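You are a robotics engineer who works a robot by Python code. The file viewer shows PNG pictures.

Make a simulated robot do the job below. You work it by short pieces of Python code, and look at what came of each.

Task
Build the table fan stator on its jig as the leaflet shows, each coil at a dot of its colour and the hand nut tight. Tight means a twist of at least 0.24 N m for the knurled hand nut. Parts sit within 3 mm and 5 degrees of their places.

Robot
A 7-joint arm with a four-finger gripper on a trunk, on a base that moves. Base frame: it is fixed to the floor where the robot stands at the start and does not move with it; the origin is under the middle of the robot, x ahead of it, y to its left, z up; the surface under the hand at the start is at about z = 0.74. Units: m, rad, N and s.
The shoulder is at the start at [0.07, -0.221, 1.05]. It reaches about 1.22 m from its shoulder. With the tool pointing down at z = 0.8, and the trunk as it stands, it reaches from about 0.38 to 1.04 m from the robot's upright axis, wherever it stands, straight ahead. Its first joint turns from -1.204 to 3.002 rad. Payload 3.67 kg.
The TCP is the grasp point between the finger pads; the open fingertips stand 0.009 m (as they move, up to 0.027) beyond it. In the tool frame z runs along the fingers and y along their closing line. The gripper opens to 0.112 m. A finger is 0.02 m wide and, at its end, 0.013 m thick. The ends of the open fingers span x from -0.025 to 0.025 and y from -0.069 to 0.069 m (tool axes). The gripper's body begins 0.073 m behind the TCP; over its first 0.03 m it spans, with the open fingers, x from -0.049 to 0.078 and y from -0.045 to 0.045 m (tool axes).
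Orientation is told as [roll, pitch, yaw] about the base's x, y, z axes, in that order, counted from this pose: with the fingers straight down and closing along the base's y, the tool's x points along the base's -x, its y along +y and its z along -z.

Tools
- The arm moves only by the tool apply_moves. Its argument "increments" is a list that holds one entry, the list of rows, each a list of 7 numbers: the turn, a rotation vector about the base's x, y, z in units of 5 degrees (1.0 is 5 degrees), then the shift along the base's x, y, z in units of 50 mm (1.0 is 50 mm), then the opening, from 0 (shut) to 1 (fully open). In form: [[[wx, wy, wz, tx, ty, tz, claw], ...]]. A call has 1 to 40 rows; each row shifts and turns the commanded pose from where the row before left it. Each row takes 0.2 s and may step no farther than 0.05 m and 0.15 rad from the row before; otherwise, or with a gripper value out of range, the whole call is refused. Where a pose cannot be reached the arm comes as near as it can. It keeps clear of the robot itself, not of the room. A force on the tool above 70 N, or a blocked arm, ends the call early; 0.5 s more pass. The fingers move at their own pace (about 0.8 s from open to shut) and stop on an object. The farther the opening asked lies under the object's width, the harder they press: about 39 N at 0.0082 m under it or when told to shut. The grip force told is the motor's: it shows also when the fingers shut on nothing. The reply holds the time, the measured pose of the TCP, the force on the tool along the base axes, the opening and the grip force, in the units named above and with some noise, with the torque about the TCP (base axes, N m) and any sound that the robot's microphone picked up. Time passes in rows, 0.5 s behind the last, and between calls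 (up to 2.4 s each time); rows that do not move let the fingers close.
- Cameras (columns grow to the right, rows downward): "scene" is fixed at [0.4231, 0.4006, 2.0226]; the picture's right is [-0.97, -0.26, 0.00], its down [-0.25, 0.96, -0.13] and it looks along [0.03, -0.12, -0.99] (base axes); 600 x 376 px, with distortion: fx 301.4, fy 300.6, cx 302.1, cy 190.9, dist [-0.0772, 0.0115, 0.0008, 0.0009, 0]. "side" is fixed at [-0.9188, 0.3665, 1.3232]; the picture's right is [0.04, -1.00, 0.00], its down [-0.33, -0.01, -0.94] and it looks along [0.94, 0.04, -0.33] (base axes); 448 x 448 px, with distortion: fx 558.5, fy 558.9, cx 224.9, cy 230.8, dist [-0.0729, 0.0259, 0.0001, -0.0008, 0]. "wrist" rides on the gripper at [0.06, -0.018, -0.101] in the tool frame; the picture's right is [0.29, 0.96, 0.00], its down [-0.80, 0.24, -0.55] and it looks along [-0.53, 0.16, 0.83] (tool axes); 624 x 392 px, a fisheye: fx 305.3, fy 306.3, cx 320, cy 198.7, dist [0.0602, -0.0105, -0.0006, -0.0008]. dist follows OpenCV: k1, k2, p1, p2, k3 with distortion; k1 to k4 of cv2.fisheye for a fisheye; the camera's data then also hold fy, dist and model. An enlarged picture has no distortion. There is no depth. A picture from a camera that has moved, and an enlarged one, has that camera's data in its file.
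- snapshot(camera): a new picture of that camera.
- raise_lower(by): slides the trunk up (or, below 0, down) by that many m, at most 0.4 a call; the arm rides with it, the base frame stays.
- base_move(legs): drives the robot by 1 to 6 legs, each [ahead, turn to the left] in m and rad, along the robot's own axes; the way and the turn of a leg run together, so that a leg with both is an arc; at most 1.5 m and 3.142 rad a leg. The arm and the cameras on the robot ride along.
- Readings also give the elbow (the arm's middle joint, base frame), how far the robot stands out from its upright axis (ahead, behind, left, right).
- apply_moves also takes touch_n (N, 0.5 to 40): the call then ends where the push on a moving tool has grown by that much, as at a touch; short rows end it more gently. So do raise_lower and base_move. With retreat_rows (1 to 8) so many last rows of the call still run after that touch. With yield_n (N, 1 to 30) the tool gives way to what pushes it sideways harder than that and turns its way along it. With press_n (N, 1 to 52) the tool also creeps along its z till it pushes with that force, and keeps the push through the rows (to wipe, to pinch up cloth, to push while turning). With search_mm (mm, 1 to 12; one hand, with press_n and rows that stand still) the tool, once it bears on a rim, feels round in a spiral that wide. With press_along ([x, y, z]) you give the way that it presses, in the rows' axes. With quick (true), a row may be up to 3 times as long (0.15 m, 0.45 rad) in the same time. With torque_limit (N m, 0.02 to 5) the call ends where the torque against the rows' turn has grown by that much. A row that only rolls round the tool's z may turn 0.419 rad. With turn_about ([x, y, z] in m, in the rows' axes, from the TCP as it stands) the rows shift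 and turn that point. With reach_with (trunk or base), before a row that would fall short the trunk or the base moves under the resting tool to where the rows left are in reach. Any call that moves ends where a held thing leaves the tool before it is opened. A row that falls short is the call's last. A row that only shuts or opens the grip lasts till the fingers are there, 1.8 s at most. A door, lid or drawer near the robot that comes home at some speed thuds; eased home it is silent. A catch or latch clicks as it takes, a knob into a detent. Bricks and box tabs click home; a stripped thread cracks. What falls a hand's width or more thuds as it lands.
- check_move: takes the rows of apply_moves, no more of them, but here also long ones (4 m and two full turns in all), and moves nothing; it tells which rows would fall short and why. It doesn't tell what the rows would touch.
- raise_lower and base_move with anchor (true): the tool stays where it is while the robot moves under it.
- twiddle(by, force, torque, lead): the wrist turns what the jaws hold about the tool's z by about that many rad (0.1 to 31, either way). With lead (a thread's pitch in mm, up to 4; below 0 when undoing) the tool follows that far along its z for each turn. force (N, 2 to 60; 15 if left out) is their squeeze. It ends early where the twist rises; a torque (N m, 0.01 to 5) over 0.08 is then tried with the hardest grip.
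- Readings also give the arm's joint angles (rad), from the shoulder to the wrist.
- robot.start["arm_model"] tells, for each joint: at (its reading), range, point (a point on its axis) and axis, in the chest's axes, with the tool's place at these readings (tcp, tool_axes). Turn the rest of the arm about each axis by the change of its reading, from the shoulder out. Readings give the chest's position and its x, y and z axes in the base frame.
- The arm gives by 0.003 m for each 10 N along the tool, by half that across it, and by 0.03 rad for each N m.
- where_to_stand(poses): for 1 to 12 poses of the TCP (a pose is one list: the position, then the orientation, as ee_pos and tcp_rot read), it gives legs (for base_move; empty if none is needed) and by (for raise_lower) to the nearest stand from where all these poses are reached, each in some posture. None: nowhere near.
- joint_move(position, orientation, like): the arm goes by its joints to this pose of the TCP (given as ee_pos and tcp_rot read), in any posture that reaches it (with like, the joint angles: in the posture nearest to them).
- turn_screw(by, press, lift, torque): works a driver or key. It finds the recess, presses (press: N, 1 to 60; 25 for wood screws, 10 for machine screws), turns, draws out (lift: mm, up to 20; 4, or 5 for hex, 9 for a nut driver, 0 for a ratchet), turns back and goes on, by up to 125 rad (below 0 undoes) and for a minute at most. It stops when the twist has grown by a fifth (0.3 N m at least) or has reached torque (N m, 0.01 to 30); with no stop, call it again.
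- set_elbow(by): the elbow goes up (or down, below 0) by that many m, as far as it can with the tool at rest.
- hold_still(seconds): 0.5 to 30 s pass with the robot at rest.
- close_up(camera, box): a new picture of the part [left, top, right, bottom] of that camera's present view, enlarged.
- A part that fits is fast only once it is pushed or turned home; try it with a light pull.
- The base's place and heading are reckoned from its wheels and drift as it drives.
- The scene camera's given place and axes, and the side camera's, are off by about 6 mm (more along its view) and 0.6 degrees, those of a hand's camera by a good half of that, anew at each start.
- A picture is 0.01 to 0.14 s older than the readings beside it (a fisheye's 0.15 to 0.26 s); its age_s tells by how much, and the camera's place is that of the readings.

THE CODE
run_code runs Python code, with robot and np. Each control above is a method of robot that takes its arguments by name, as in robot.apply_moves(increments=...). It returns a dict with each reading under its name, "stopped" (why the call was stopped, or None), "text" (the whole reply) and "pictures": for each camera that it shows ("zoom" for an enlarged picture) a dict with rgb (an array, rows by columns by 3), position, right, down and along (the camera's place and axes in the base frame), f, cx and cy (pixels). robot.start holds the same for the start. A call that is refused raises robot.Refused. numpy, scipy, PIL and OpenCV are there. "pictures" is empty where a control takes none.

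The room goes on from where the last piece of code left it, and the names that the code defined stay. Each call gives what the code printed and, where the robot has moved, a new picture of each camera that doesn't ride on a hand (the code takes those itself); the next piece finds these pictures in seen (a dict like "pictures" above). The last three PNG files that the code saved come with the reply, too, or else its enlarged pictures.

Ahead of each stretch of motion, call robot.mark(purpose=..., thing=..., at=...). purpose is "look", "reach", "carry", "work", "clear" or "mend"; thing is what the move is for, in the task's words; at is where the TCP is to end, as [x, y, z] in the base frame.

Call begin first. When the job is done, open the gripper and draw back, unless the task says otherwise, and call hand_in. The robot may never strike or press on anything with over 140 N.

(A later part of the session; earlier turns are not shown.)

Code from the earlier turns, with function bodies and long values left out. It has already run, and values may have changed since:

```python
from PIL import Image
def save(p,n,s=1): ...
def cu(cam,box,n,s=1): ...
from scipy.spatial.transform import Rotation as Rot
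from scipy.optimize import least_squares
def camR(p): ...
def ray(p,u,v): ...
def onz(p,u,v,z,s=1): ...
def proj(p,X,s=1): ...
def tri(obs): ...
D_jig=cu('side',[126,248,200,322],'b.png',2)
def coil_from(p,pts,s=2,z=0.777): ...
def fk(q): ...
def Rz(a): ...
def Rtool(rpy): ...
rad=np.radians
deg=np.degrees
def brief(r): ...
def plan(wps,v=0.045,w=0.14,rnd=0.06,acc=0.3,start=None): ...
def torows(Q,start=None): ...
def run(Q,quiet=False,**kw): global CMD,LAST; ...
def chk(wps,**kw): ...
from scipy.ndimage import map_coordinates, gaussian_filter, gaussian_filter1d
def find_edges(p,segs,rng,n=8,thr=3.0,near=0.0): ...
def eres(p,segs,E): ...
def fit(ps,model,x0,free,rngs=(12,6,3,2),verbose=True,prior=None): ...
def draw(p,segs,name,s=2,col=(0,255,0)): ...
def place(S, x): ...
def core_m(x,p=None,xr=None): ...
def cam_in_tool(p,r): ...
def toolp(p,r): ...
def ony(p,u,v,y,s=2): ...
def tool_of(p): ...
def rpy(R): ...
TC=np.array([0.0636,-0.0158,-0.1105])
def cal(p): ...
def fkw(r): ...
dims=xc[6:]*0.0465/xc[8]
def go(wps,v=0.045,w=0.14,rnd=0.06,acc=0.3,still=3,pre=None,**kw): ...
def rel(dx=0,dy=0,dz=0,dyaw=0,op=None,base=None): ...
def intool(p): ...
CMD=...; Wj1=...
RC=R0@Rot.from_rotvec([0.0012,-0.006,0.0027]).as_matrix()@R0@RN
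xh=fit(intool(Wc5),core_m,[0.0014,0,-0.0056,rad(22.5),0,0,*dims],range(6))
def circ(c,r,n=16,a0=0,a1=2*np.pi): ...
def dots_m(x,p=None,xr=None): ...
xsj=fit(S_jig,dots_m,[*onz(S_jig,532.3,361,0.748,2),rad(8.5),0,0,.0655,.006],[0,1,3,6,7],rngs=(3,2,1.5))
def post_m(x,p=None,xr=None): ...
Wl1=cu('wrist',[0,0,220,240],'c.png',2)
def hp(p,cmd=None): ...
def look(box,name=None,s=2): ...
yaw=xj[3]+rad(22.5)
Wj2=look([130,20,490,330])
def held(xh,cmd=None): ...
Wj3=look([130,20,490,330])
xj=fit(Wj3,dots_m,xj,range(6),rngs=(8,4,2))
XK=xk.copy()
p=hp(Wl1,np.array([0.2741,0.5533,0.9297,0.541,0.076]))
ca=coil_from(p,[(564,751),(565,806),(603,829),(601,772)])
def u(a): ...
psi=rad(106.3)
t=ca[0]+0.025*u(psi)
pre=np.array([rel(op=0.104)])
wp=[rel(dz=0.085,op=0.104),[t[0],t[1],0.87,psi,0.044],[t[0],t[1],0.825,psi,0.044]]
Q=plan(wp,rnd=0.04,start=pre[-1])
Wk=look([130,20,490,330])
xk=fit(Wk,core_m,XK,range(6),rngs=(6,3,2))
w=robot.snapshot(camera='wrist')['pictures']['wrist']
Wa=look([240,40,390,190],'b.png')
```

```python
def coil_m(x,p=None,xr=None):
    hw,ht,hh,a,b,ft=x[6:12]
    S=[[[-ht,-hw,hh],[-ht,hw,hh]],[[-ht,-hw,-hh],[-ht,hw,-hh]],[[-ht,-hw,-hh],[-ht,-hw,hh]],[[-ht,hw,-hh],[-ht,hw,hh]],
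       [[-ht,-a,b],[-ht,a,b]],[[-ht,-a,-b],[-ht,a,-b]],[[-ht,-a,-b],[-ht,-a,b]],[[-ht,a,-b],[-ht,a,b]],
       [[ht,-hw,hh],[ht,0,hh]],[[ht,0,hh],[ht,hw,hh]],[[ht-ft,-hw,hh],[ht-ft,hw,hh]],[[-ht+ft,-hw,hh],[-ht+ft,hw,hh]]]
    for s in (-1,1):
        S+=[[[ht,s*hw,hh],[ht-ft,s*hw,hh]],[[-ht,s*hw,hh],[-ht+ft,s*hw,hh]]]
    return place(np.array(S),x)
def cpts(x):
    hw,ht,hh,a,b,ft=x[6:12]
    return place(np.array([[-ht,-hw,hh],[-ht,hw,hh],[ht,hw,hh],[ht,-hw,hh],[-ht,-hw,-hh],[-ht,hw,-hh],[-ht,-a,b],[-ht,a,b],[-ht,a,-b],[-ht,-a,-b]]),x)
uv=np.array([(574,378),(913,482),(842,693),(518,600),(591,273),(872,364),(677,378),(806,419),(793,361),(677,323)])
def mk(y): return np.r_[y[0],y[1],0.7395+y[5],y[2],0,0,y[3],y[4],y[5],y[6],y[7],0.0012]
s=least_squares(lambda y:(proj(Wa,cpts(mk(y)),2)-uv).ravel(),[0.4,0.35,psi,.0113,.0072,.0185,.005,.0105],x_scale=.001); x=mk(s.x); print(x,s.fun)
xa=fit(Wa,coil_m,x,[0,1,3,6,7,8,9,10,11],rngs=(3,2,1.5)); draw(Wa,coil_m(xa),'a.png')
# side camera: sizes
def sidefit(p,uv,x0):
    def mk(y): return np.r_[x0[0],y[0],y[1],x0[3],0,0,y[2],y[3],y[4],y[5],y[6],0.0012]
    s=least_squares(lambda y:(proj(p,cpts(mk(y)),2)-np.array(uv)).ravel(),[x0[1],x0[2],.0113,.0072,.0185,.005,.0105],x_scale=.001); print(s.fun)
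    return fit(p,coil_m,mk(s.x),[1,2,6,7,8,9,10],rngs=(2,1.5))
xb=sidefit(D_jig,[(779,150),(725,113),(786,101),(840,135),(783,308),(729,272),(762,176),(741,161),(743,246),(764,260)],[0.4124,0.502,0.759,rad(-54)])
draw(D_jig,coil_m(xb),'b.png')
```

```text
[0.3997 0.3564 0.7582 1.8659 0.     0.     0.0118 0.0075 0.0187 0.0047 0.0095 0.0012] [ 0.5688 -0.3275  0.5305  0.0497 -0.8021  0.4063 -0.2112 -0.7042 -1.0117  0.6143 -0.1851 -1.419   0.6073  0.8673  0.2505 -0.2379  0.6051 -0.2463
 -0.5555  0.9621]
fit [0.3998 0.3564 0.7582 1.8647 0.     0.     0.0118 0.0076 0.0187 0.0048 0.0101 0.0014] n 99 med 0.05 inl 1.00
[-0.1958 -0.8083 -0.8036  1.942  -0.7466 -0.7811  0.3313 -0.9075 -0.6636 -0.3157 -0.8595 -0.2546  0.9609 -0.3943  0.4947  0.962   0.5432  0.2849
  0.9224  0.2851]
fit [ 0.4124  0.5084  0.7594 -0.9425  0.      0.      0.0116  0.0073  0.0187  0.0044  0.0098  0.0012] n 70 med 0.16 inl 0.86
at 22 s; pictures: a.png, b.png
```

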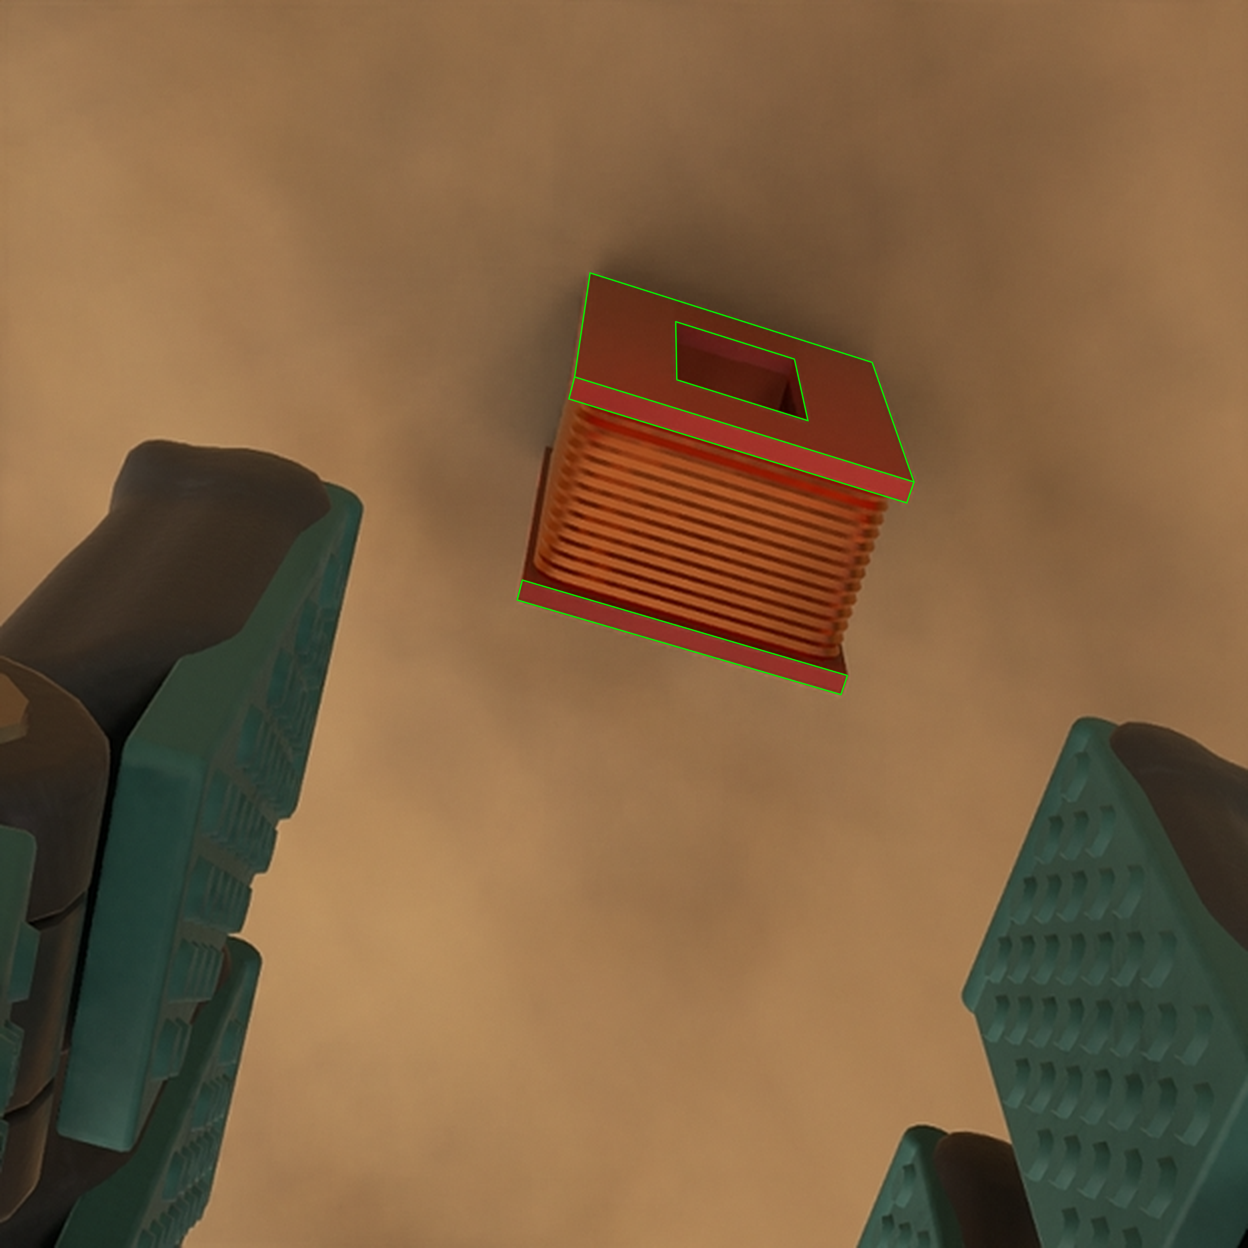

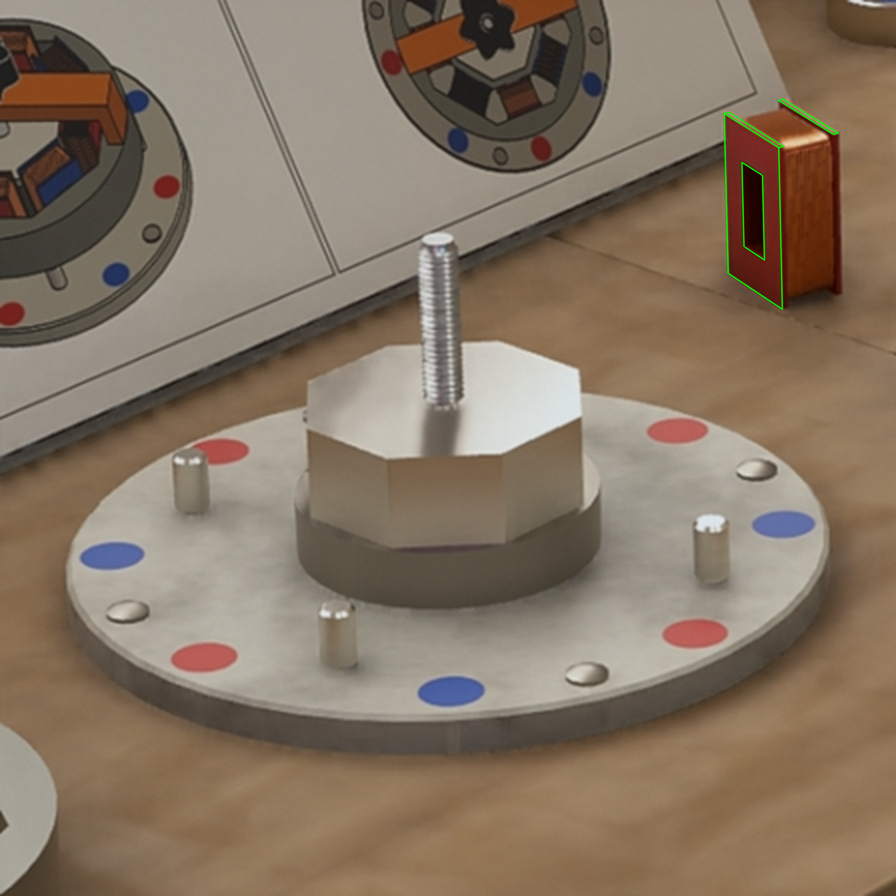

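```python
it=intool(Wa); print(ony(it,362,495,-0.0225),ony(it,1075,718,0.0225),ony(it,961,1000,0.0225))
CD=xa[6:].copy()
psi=xa[3]; t=xa[:3]+0.0242*u(psi); t[2]=xa[2]-0.004+0.0266
r=go([[t[0],t[1],0.81,psi,0.040],[*t,psi,0.034]],v=0.02)
Wa2=look([240,70,390,220])
xa2=fit(Wa2,coil_m,xa,[0,1,2,3],rngs=(14,7,3,2)); draw(Wa2,coil_m(xa2),'a.png')
def inhand(x,cmd=None):
    cmd=CMD if cmd is None else cmd
    y=np.array(x,float); y[:3]=Rz(-cmd[3])@(y[:3]-cmd[:3]); y[3]-=cmd[3]; y[4:6]=(Rz(-cmd[3])@[y[4],y[5],0])[:2]; return y
print(inhand(xa2))
```

```text
[-0.0242 -0.0225 -0.0288] [-0.0244  0.0225 -0.0272] [-0.0047  0.0225 -0.0265]
{'t': 24.2, 'stopped': None, 'ee_pos': [0.394, 0.3791, 0.7796], 'tcp_rot': [0.006, 0.004, 1.863], 'wrist_force': [-0.3, 0.3, -0.3], 'ft_torque': [0.02, 0.02, -0.04], 'grip_width': 0.034, 'grasp_force': 0.1, 'joint angles': [1.906, 0.787, 1.08, 2.3, 1.59, 1.232, -2.56], 'elbow': [0.714, 0.0628, 1.1606]}
  extra: {'mean force': [-0.02, -0.47, 0.05], "joints allow a turn about the tool's z of": [5.585, -0.349]}
fit [0.3987 0.3579 0.752  1.8669 0.     0.     0.0118 0.0076 0.0187 0.0048 0.0101 0.0014] n 48 med 0.20 inl 0.75
[-0.0225  0.0006 -0.0287  0.0022  0.      0.      0.0118  0.0076  0.0187  0.0048  0.0101  0.0014]
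at 24 s; pictures: scene, side, a.png
```

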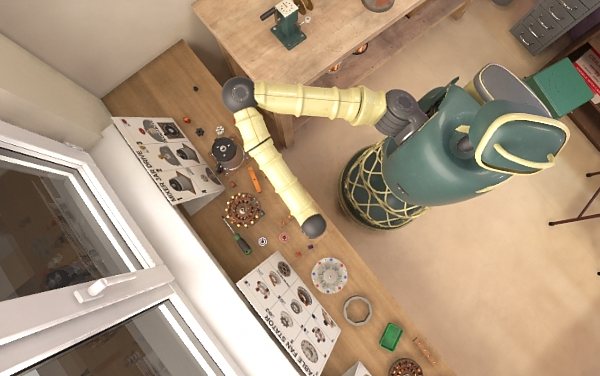

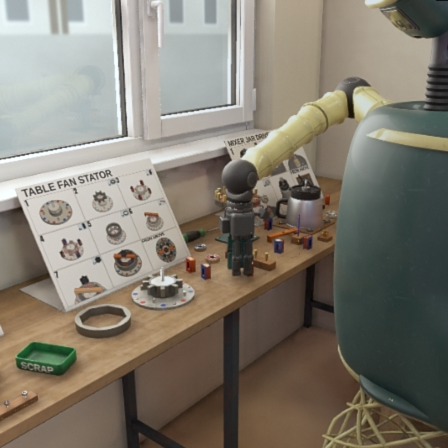

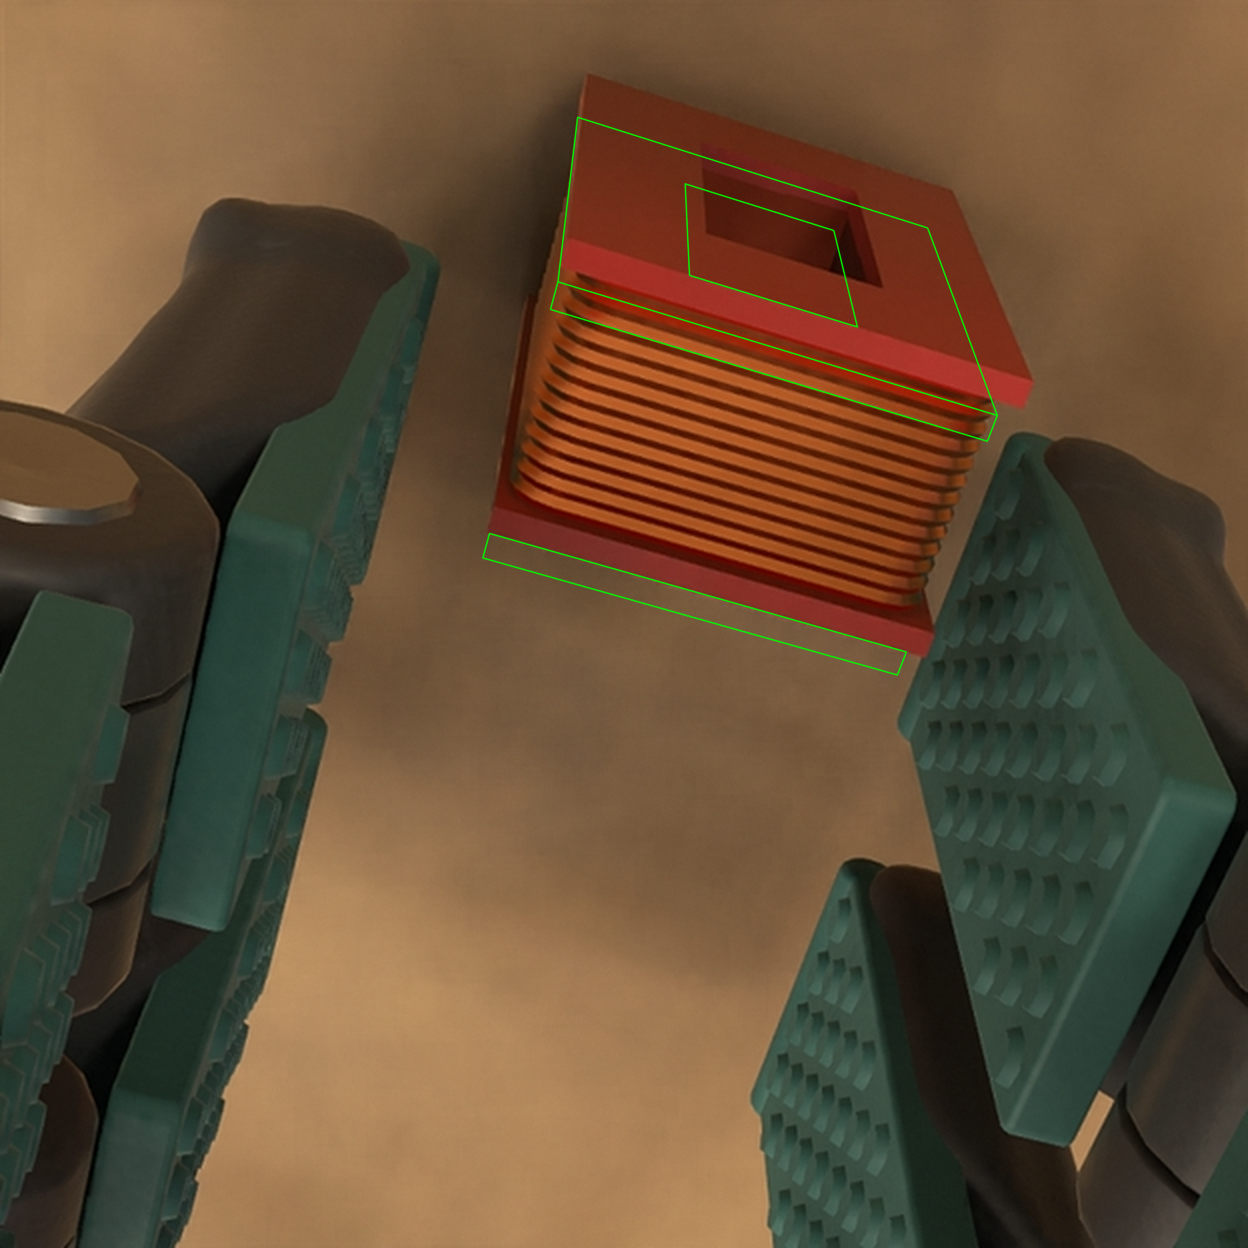

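```python
def fmask(p,col):
    im=p['rgb'].astype(float); R,G,B=im[...,0],im[...,1],im[...,2]
    if col=='r': m=((R-G)>0.40*R)&((G-B)<0.17*(R-B))&(R>30)
    else: m=(B>R+6)&(B>G+8)
    return gaussian_filter(m.astype(float),1.5)
def coarse(p,x,col,span=(0.004,0.004,0.003),dy=(0,),step=0.0004):
    m=fmask(p,col); hw,ht,hh,a,b,ft=x[6:12]; ts=np.linspace(-.92,.92,8); e=0.0007; I=[];O=[]
    for t in ts:
        I+=[[-ht+ft/2,t*hw,hh],[ht-ft/2,t*hw,hh],[-ht,t*hw,-hh+.003],[-ht,hw-e,t*hh],[-ht,-hw+e,t*hh]]
        O+=[[-ht+ft+2*e,t*hw,hh],[ht+e,t*hw,hh],[-ht-e,t*hw,-hh],[-ht,hw+e,t*hh],[-ht,-hw-e,t*hh]]
    best=(-9,None)
    g=np.stack(np.meshgrid(np.arange(-span[0],span[0]+1e-6,step),np.arange(-span[1],span[1]+1e-6,step),np.arange(-span[2],span[2]+1e-6,.0015)),-1).reshape(-1,3)@Rz(x[3]).T
    for d in dy:
        xx=x.copy(); xx[3]+=d; P=place(np.array(I+O),xx); uv=proj(p,(P[None]+g[:,None]).reshape(-1,3))
        v=map_coordinates(m,[uv[:,1],uv[:,0]],order=1).reshape(len(g),2,-1).mean(2); sc=v[:,0]-v[:,1]; j=sc.argmax()
        if sc[j]>best[0]: xx[:3]+=g[j]; best=(sc[j],xx)
    print('coarse %.2f'%best[0],end=' '); return best[1]
def fitcoil(p,x,col,free=(0,1,2,3),**kw):
    x=coarse(p,np.array(x,float),col,**kw); return fit(p,coil_m,x,free,rngs=(5,3,2,1.5))
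xa2=fitcoil(Wa2,xa,'r'); print(inhand(xa2)); draw(Wa2,coil_m(xa2),'a.png')
x=fit(Wa2,coil_m,xa2,[0,1,2,3,4,5,7,8,9,10,11],rngs=(2,1.5))
```

```text
coarse 0.44 fit [0.4001 0.3544 0.7582 1.8649 0.     0.     0.0118 0.0076 0.0187 0.0048 0.0101 0.0014] n 105 med 0.12 inl 0.99
[-0.0263  0.0002 -0.0226  0.0002  0.      0.      0.0118  0.0076  0.0187  0.0048  0.0101  0.0014]
fit [0.4001 0.3544 0.7578 1.8663 0.0021 0.0045 0.0118 0.0075 0.0193 0.0048 0.0104 0.0014] n 105 med 0.04 inl 1.00
at 24 s; pictures: a.png
```

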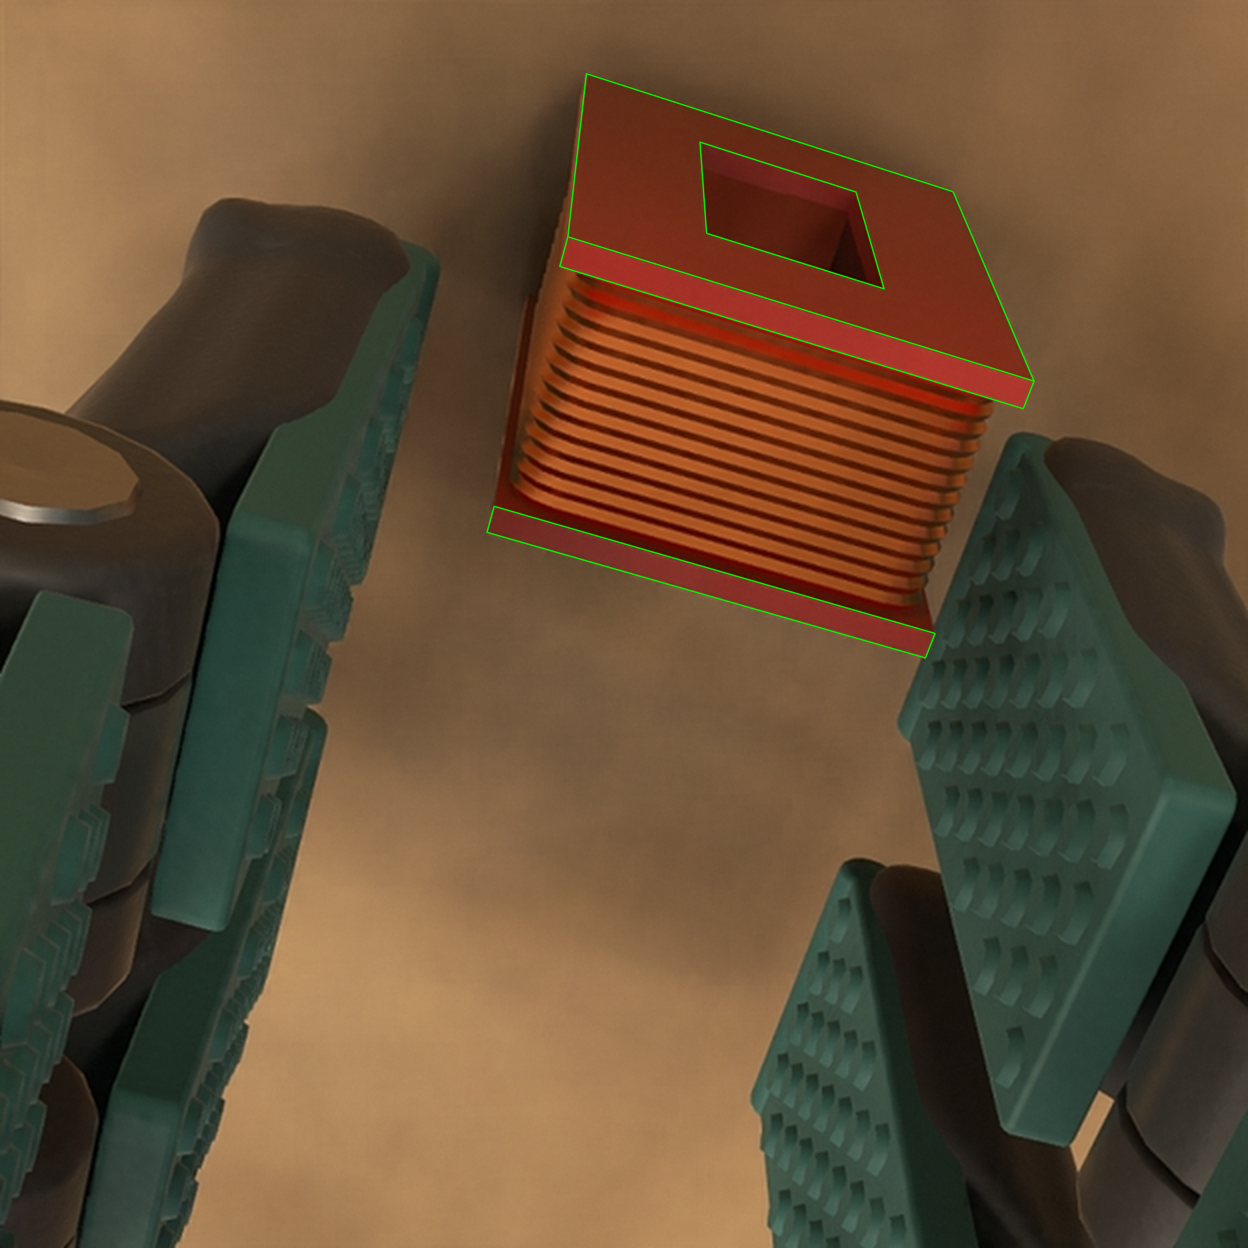

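```python
def hrel(fx=0,fy=0,dz=0,dyaw=0,op=None,base=None):
    b=CMD if base is None else base; d=Rz(b[3])@[fx,fy,0]; return rel(d[0],d[1],dz,dyaw,op,base=b)
q=hrel(-0.0025,0.0002,0,0,0.028); g=rel(base=q,op=0.013)
r=run(np.array([q,g,g,g]))
Wa3=look([240,70,390,220])
xa3=fitcoil(Wa3,xa2,'r',free=range(6)); ha=inhand(xa3); print(ha); draw(Wa3,coil_m(xa3),'a.png')
Dj=cu('side',[210,220,290,300],'b.png',2)
```

```text
{'t': 25.3, 'stopped': None, 'ee_pos': [0.395, 0.3782, 0.7798], 'tcp_rot': [0.008, 0.002, 1.863], 'wrist_force': [-0.1, 0.6, -0.2], 'ft_torque': [0.02, 0.02, 0.0], 'grip_width': 0.0235, 'grasp_force': 35.4, 'joint angles': [1.908, 0.792, 1.079, 2.304, 1.59, 1.232, -2.562], 'elbow': [0.718, 0.0592, 1.162]}
  extra: {'mean force': [-0.32, 0.0, 0.09], "joints allow a turn about the tool's z of": [5.585, -0.349]}
coarse 0.44 fit [ 0.4004  0.3534  0.7587  1.8648 -0.0021  0.0001  0.0118  0.0076  0.0187  0.0048  0.0101  0.0014] n 105 med 0.08 inl 0.99
[-0.0248  0.0001 -0.0221  0.0001  0.0007  0.002   0.0118  0.0076  0.0187  0.0048  0.0101  0.0014]
at 25 s; pictures: scene, side, a.png, b.png
```

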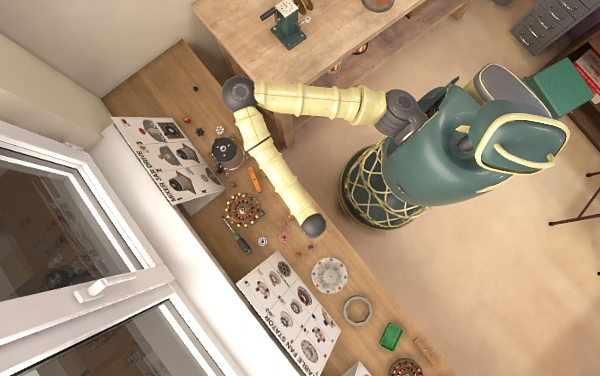

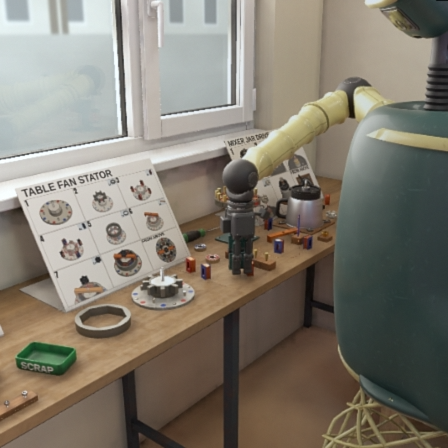

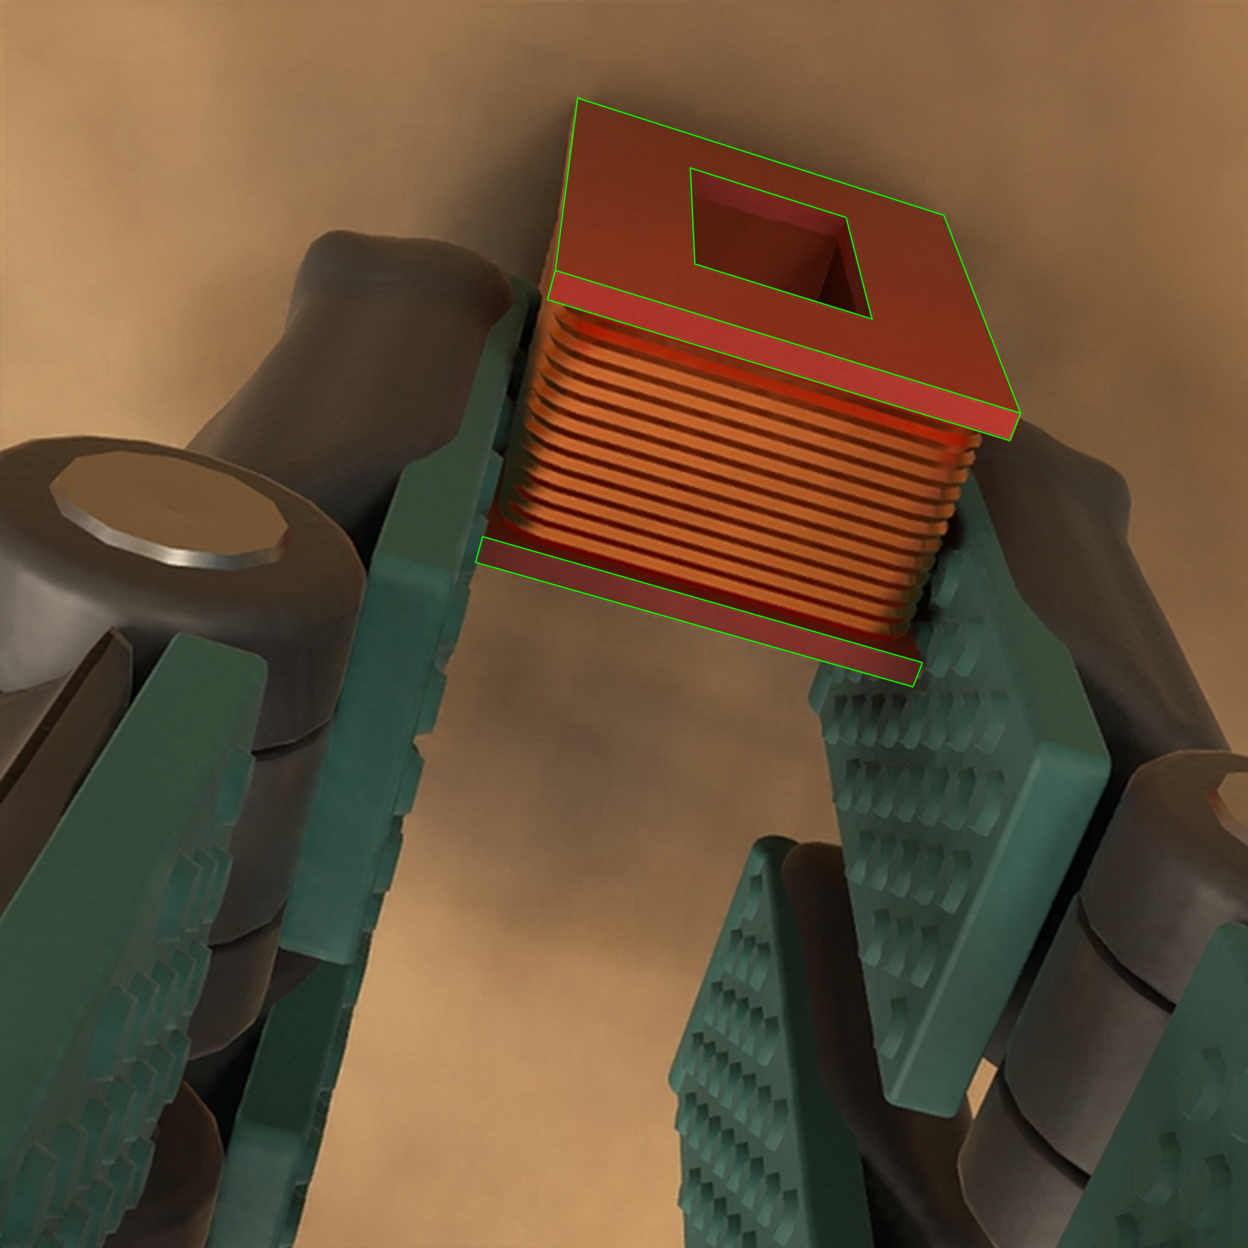

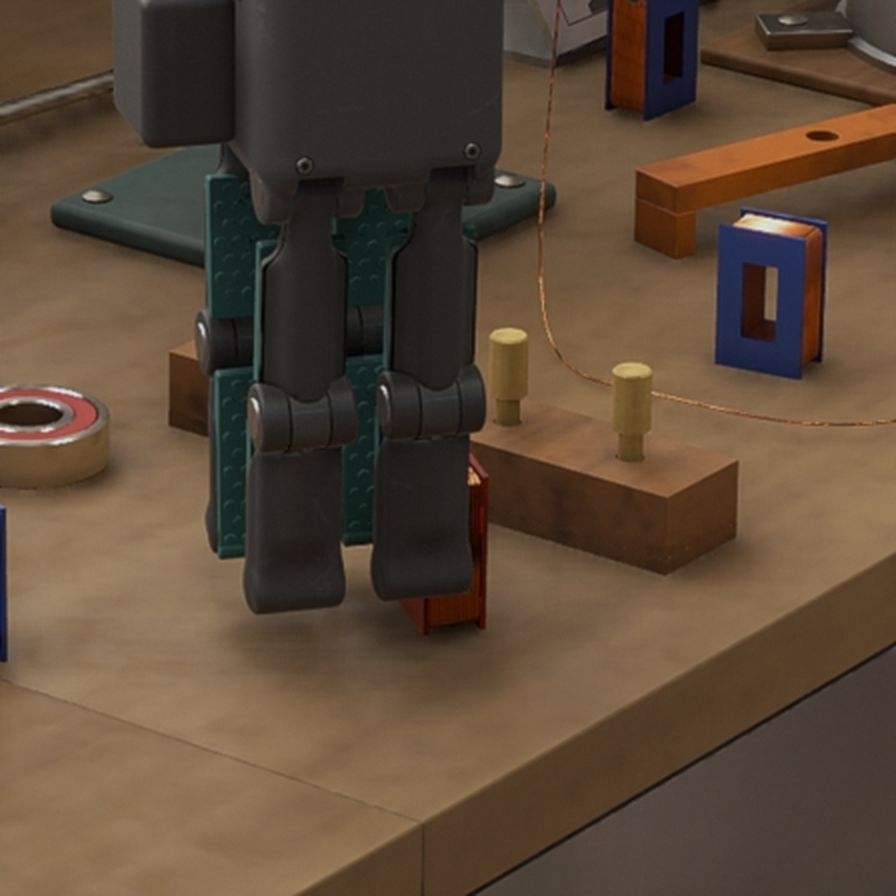

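```python
KC=np.array([0.2672,0.5576,0.7793]); KY=0.1625; HT=0.0099
def prepose(th,h,gap=0.005,op=0.013):
    c=KC+(0.0465+gap+CD[1])*u(th)-[0,0,HT]; yaw=th-h[3]; t=c-Rz(yaw)@h[:3]; return np.array([*t,yaw,op])
th=KY+np.pi/4
q=prepose(th,ha)
robot.mark(purpose='carry',thing='red coil',at=list(q[:3]-0.021*u(th)))
wp=[rel(dz=0.08),rel(dz=0.072,base=q),q]
if chk(wp,rnd=0.035):
    r=go(wp,rnd=0.035,v=0.035)
    Wb=look([130,0,490,300]); Wb2=look([240,20,420,200],'b.png')
    Dj=cu('side',[126,238,200,312],'c.png',2)
    draw(Wb,core_m(np.r_[KC,KY,0,0,dims]),'a.png')
```

```text
13 rows: every row is in reach
{'t': 28.8, 'stopped': None, 'ee_pos': [0.316, 0.6251, 0.7923], 'tcp_rot': [0.002, 0.0, 0.952], 'wrist_force': [-0.5, 0.5, -0.7], 'ft_torque': [0.04, 0.0, -0.01], 'grip_width': 0.0235, 'grasp_force': 35.5, 'joint angles': [1.866, 0.318, 1.134, 1.759, 1.799, 1.192, -1.763], 'elbow': [0.5992, 0.2744, 1.1812]}
  extra: {'mean force': [0.15, -0.29, -0.52], "joints allow a turn about the tool's z of": [5.411, -1.222]}
at 29 s; pictures: scene, side, b.png, c.png, a.png
```

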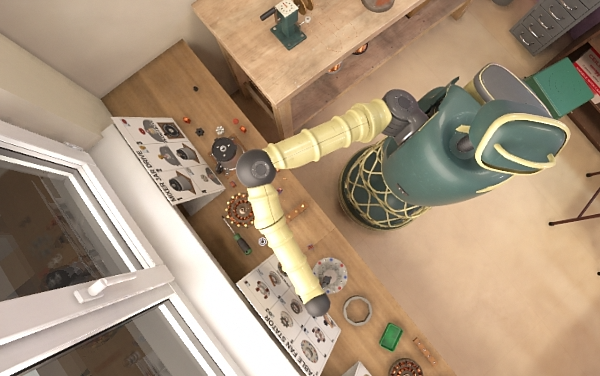

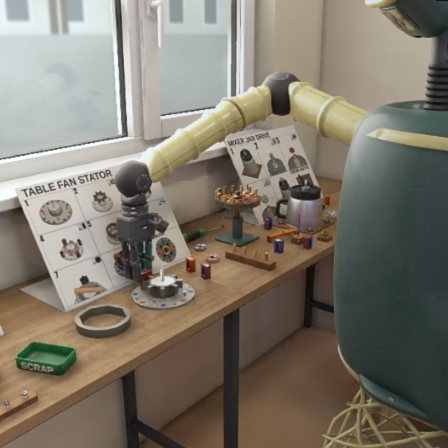

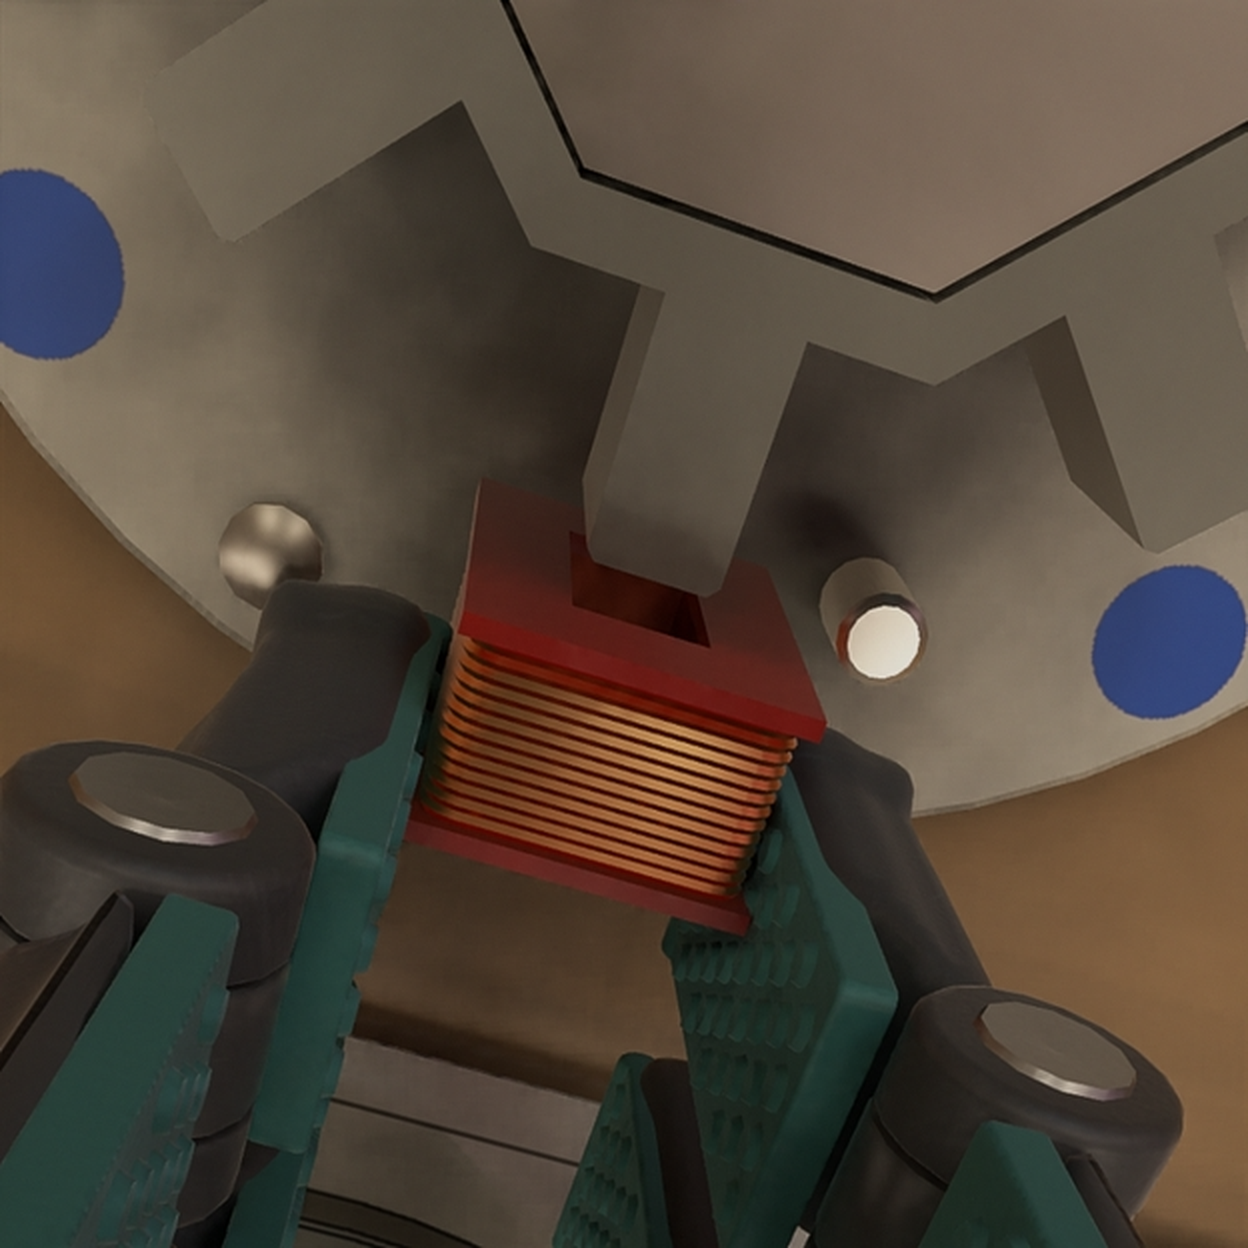

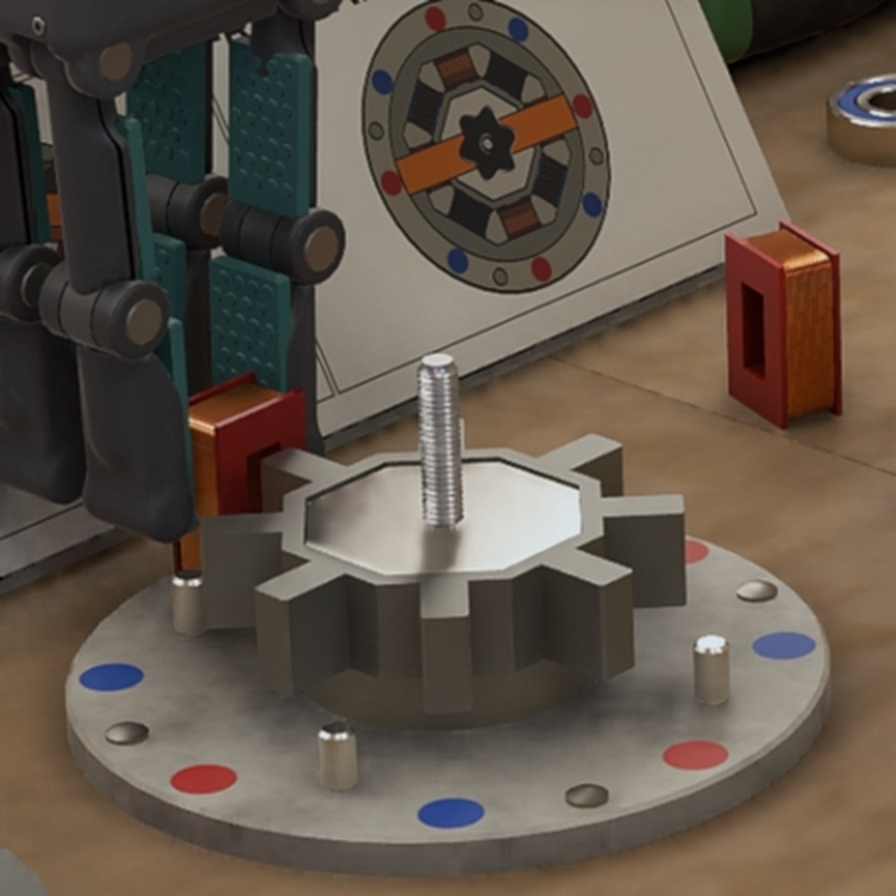

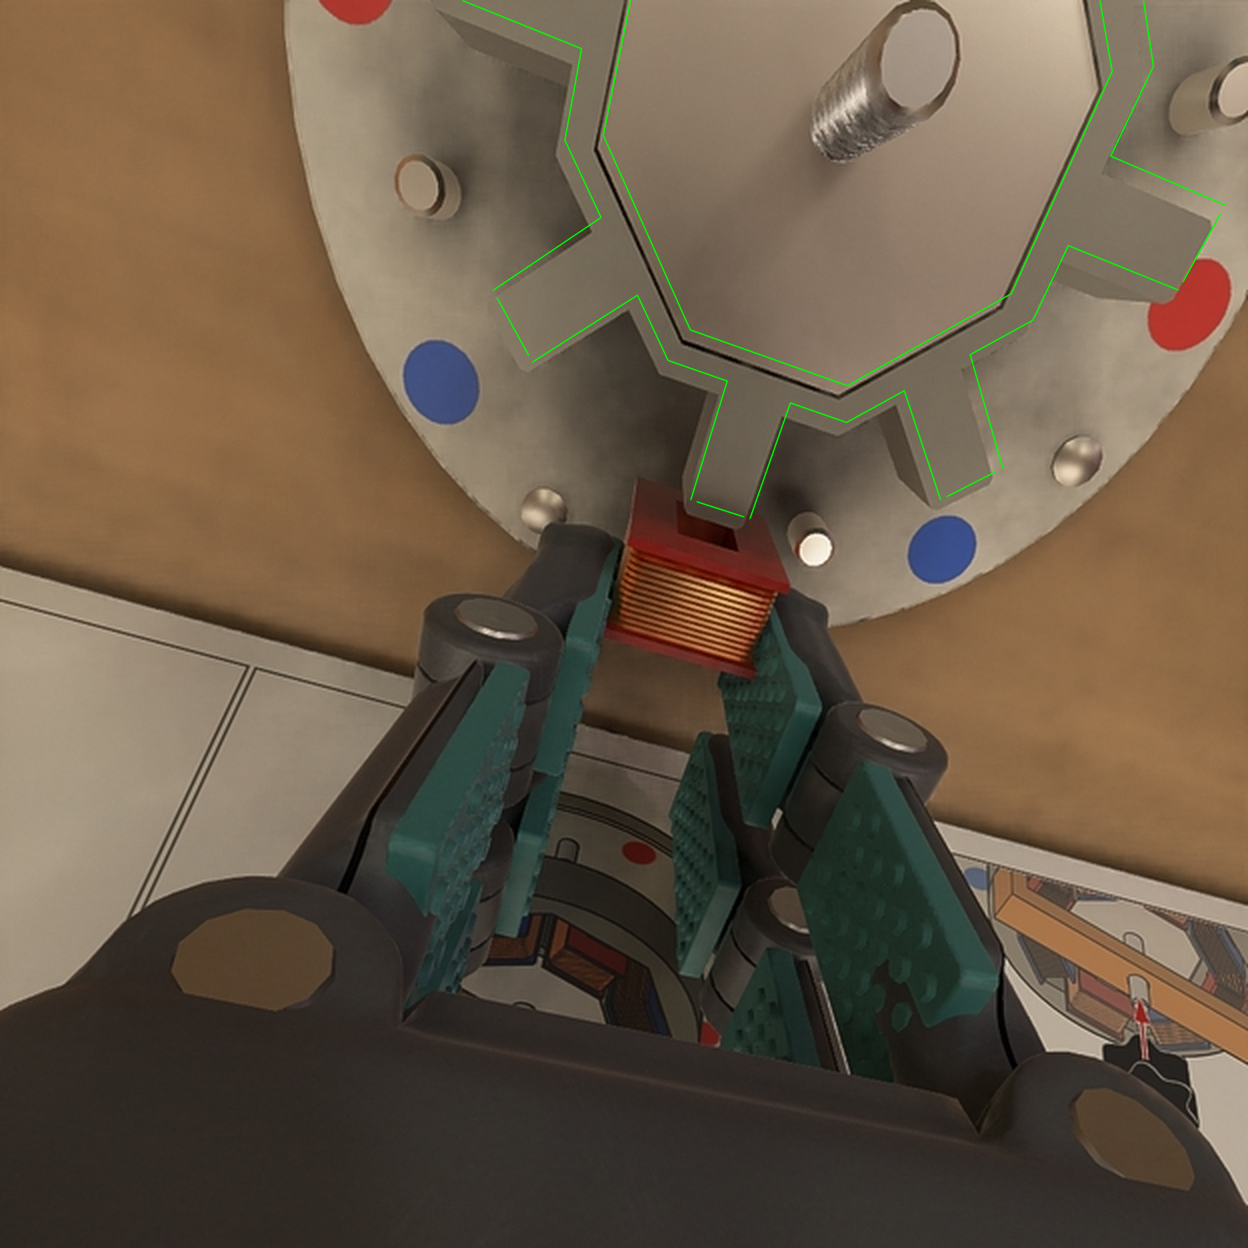

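```python
def gcoarse(p,model,x,span=(0.005,0.005,0.003),step=0.0004,dy=(0,),zs=0.001):
    im=np.sqrt(p['rgb'].astype(np.float32)/255)*255
    gx=np.stack([gaussian_filter(im[...,k],1.3,order=(0,1)) for k in range(3)],-1); gy=np.stack([gaussian_filter(im[...,k],1.3,order=(1,0)) for k in range(3)],-1)
    A,B,C=(gx*gx).sum(-1),(gx*gy).sum(-1),(gy*gy).sum(-1); H,W=A.shape
    g=np.stack(np.meshgrid(np.arange(-span[0],span[0]+1e-6,step),np.arange(-span[1],span[1]+1e-6,step),np.arange(-span[2],span[2]+1e-6,zs)),-1).reshape(-1,3)
    best=(-1,None)
    for d in dy:
        xx=np.array(x,float); xx[3]+=d; S=model(xx,p,xx); a=proj(p,S[:,0]); b=proj(p,S[:,1]); e=b-a; L=np.linalg.norm(e,axis=1); e/=L[:,None]
        P=[];N=[]
        for s,l,ee in zip(S,L,e):
            m=int(np.clip(l/12,1,4))
            for t in (np.arange(m)+.5)/m: P.append(s[0]+(s[1]-s[0])*t); N.append([-ee[1],ee[0]])
        P=np.array(P);N=np.array(N); uv=proj(p,P); ok=(uv[:,0]>0)&(uv[:,0]<W)&(uv[:,1]>0)&(uv[:,1]<H); P=P[ok];N=N[ok]
        uv=np.round(proj(p,(P[None]+g[:,None]).reshape(-1,3))).astype(int).reshape(len(g),-1,2); U=uv[...,0].clip(0,W-1); V=uv[...,1].clip(0,H-1)
        a_,b_,c_=A[V,U],B[V,U],C[V,U]
        gn=a_*N[:,0]**2+2*b_*N[:,0]*N[:,1]+c_*N[:,1]**2; sc=((gn/(a_+c_+4))**4).mean(1); j=sc.argmax()
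        if sc[j]>best[0]: xx[:3]+=g[j]; best=(sc[j],xx)
    print('gcoarse %.2f'%best[0],end=' '); return best[1]
def core_o(x,p=None,xr=None):
    S=core_m(x); return S[np.arange(len(S))%6!=0]
xk=gcoarse(Wb,core_m,np.r_[KC,KY,0,0,dims])
xk=fit([Wb,Wb2],core_o,xk,range(6),rngs=(4,2,1.5))
xj=fit([Wb,Wb2],dots_m,np.r_[xk[:2],xk[2]-.032,xk[3:6],xsj[6:]],[0,1,2,3,7],rngs=(6,3,2))
xa4=fit([Wb,Wb2],coil_m,held(ha),range(6),rngs=(4,2,1.5)); print(inhand(xa4))
def Rof(x): return Rot.from_rotvec([x[4],x[5],0]).as_matrix()@Rz(x[3])
def relto(xc,xk,k):
    Rk=Rof(xk)@Rz(k*np.pi/4); f=place(np.array([-xc[7],0,0]),xc); d=Rk.T@(f-xk[:3])+[0,0,HT]
    e=Rot.from_matrix(Rk.T@Rof(xc)).as_rotvec(); print('front face r,t,z (mm)',d*1000,'rot (deg)',deg(e)); return d,e
relto(xa4,xk,1)
draw(Wb2,np.concatenate([core_m(xk),coil_m(xa4),dots_m(xj)]),'a.png')
# side view
def core_s(x,p=None,xr=None):
    ri,ro,rt,hw,h=x[6:11]; S=[]
    for k,ss in ((4,[]),(3,[1]),(5,[-1]),(2,[1]),(6,[-1])):
        one=[[[ro+.003,s*hw,-h],[rt,s*hw,-h]] for s in ss]
        if k in(3,4,5): one+=[[[rt,-hw*.8,-h],[rt,hw*.8,-h]]]
        S.append(np.array(one)@Rz(k*np.pi/4).T)
    return np.concatenate([core_o(x),place(np.concatenate(S),x)])
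xd=gcoarse(Dj,core_s,np.r_[0.2655,0.5595,0.781,0.15,0,0,dims,0.020],span=(0,.005,.005),zs=.0004)
xd=fit(Dj,core_s,xd,[0,1,2,3,4,5,10],rngs=(3,2,1.5))
Rd=Rof(xd)@Rof(xk).T; xcd=xa4.copy(); xcd[:3]=xd[:3]+Rd@(xa4[:3]-xk[:3]); xcd[3]+=xd[3]-xk[3]; xcd[4:6]+=xd[4:6]-xk[4:6]
im=draw(Dj,np.concatenate([core_s(xd),coil_m(xcd)]),None,s=4); Image.fromarray(im[600:1500,250:1450]).save('b.png')
xcd2=fit(Dj,coil_m,xcd,[1,2],rngs=(3,2,1.5)); print(xcd2-xcd)
```

```text
gcoarse 0.69 fit [ 0.2687  0.5588  0.7803  0.1599  0.0007 -0.0018  0.0265  0.0307  0.0465  0.0045] n 239 med 0.10 inl 1.00
fit [ 0.2683  0.5586  0.7481  0.1564  0.0007 -0.0018  0.0657  0.0063] n 161 med 0.27 inl 0.84
fit [ 0.3018  0.6056  0.7692  0.9475 -0.0007 -0.003   0.0118  0.0076  0.0187  0.0048  0.0101  0.0014] n 165 med 0.15 inl 0.98
[-0.0247  0.     -0.0223 -0.0004 -0.0029 -0.0012  0.0118  0.0076  0.0187  0.0048  0.0101  0.0014]
front face r,t,z (mm) [49.782   0.5992 -1.3364] rot (deg) [-0.1059  0.0241  0.1253]
gcoarse 0.81 fit [0.2617 0.5589 0.7823 0.1518 0.0004 0.001  0.0265 0.0307 0.0465 0.0045 0.0197] n 172 med 0.12 inl 0.99
fit [ 0.2952  0.6056  0.7712  0.9394 -0.001  -0.0003  0.0118  0.0076  0.0187  0.0048  0.0101  0.0014] n 48 med 0.48 inl 0.65
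[0.     0.0001 0.0001 0.     0.     0.     0.     0.     0.     0.     0.     0.    ]
at 29 s; pictures: a.png, b.png
```

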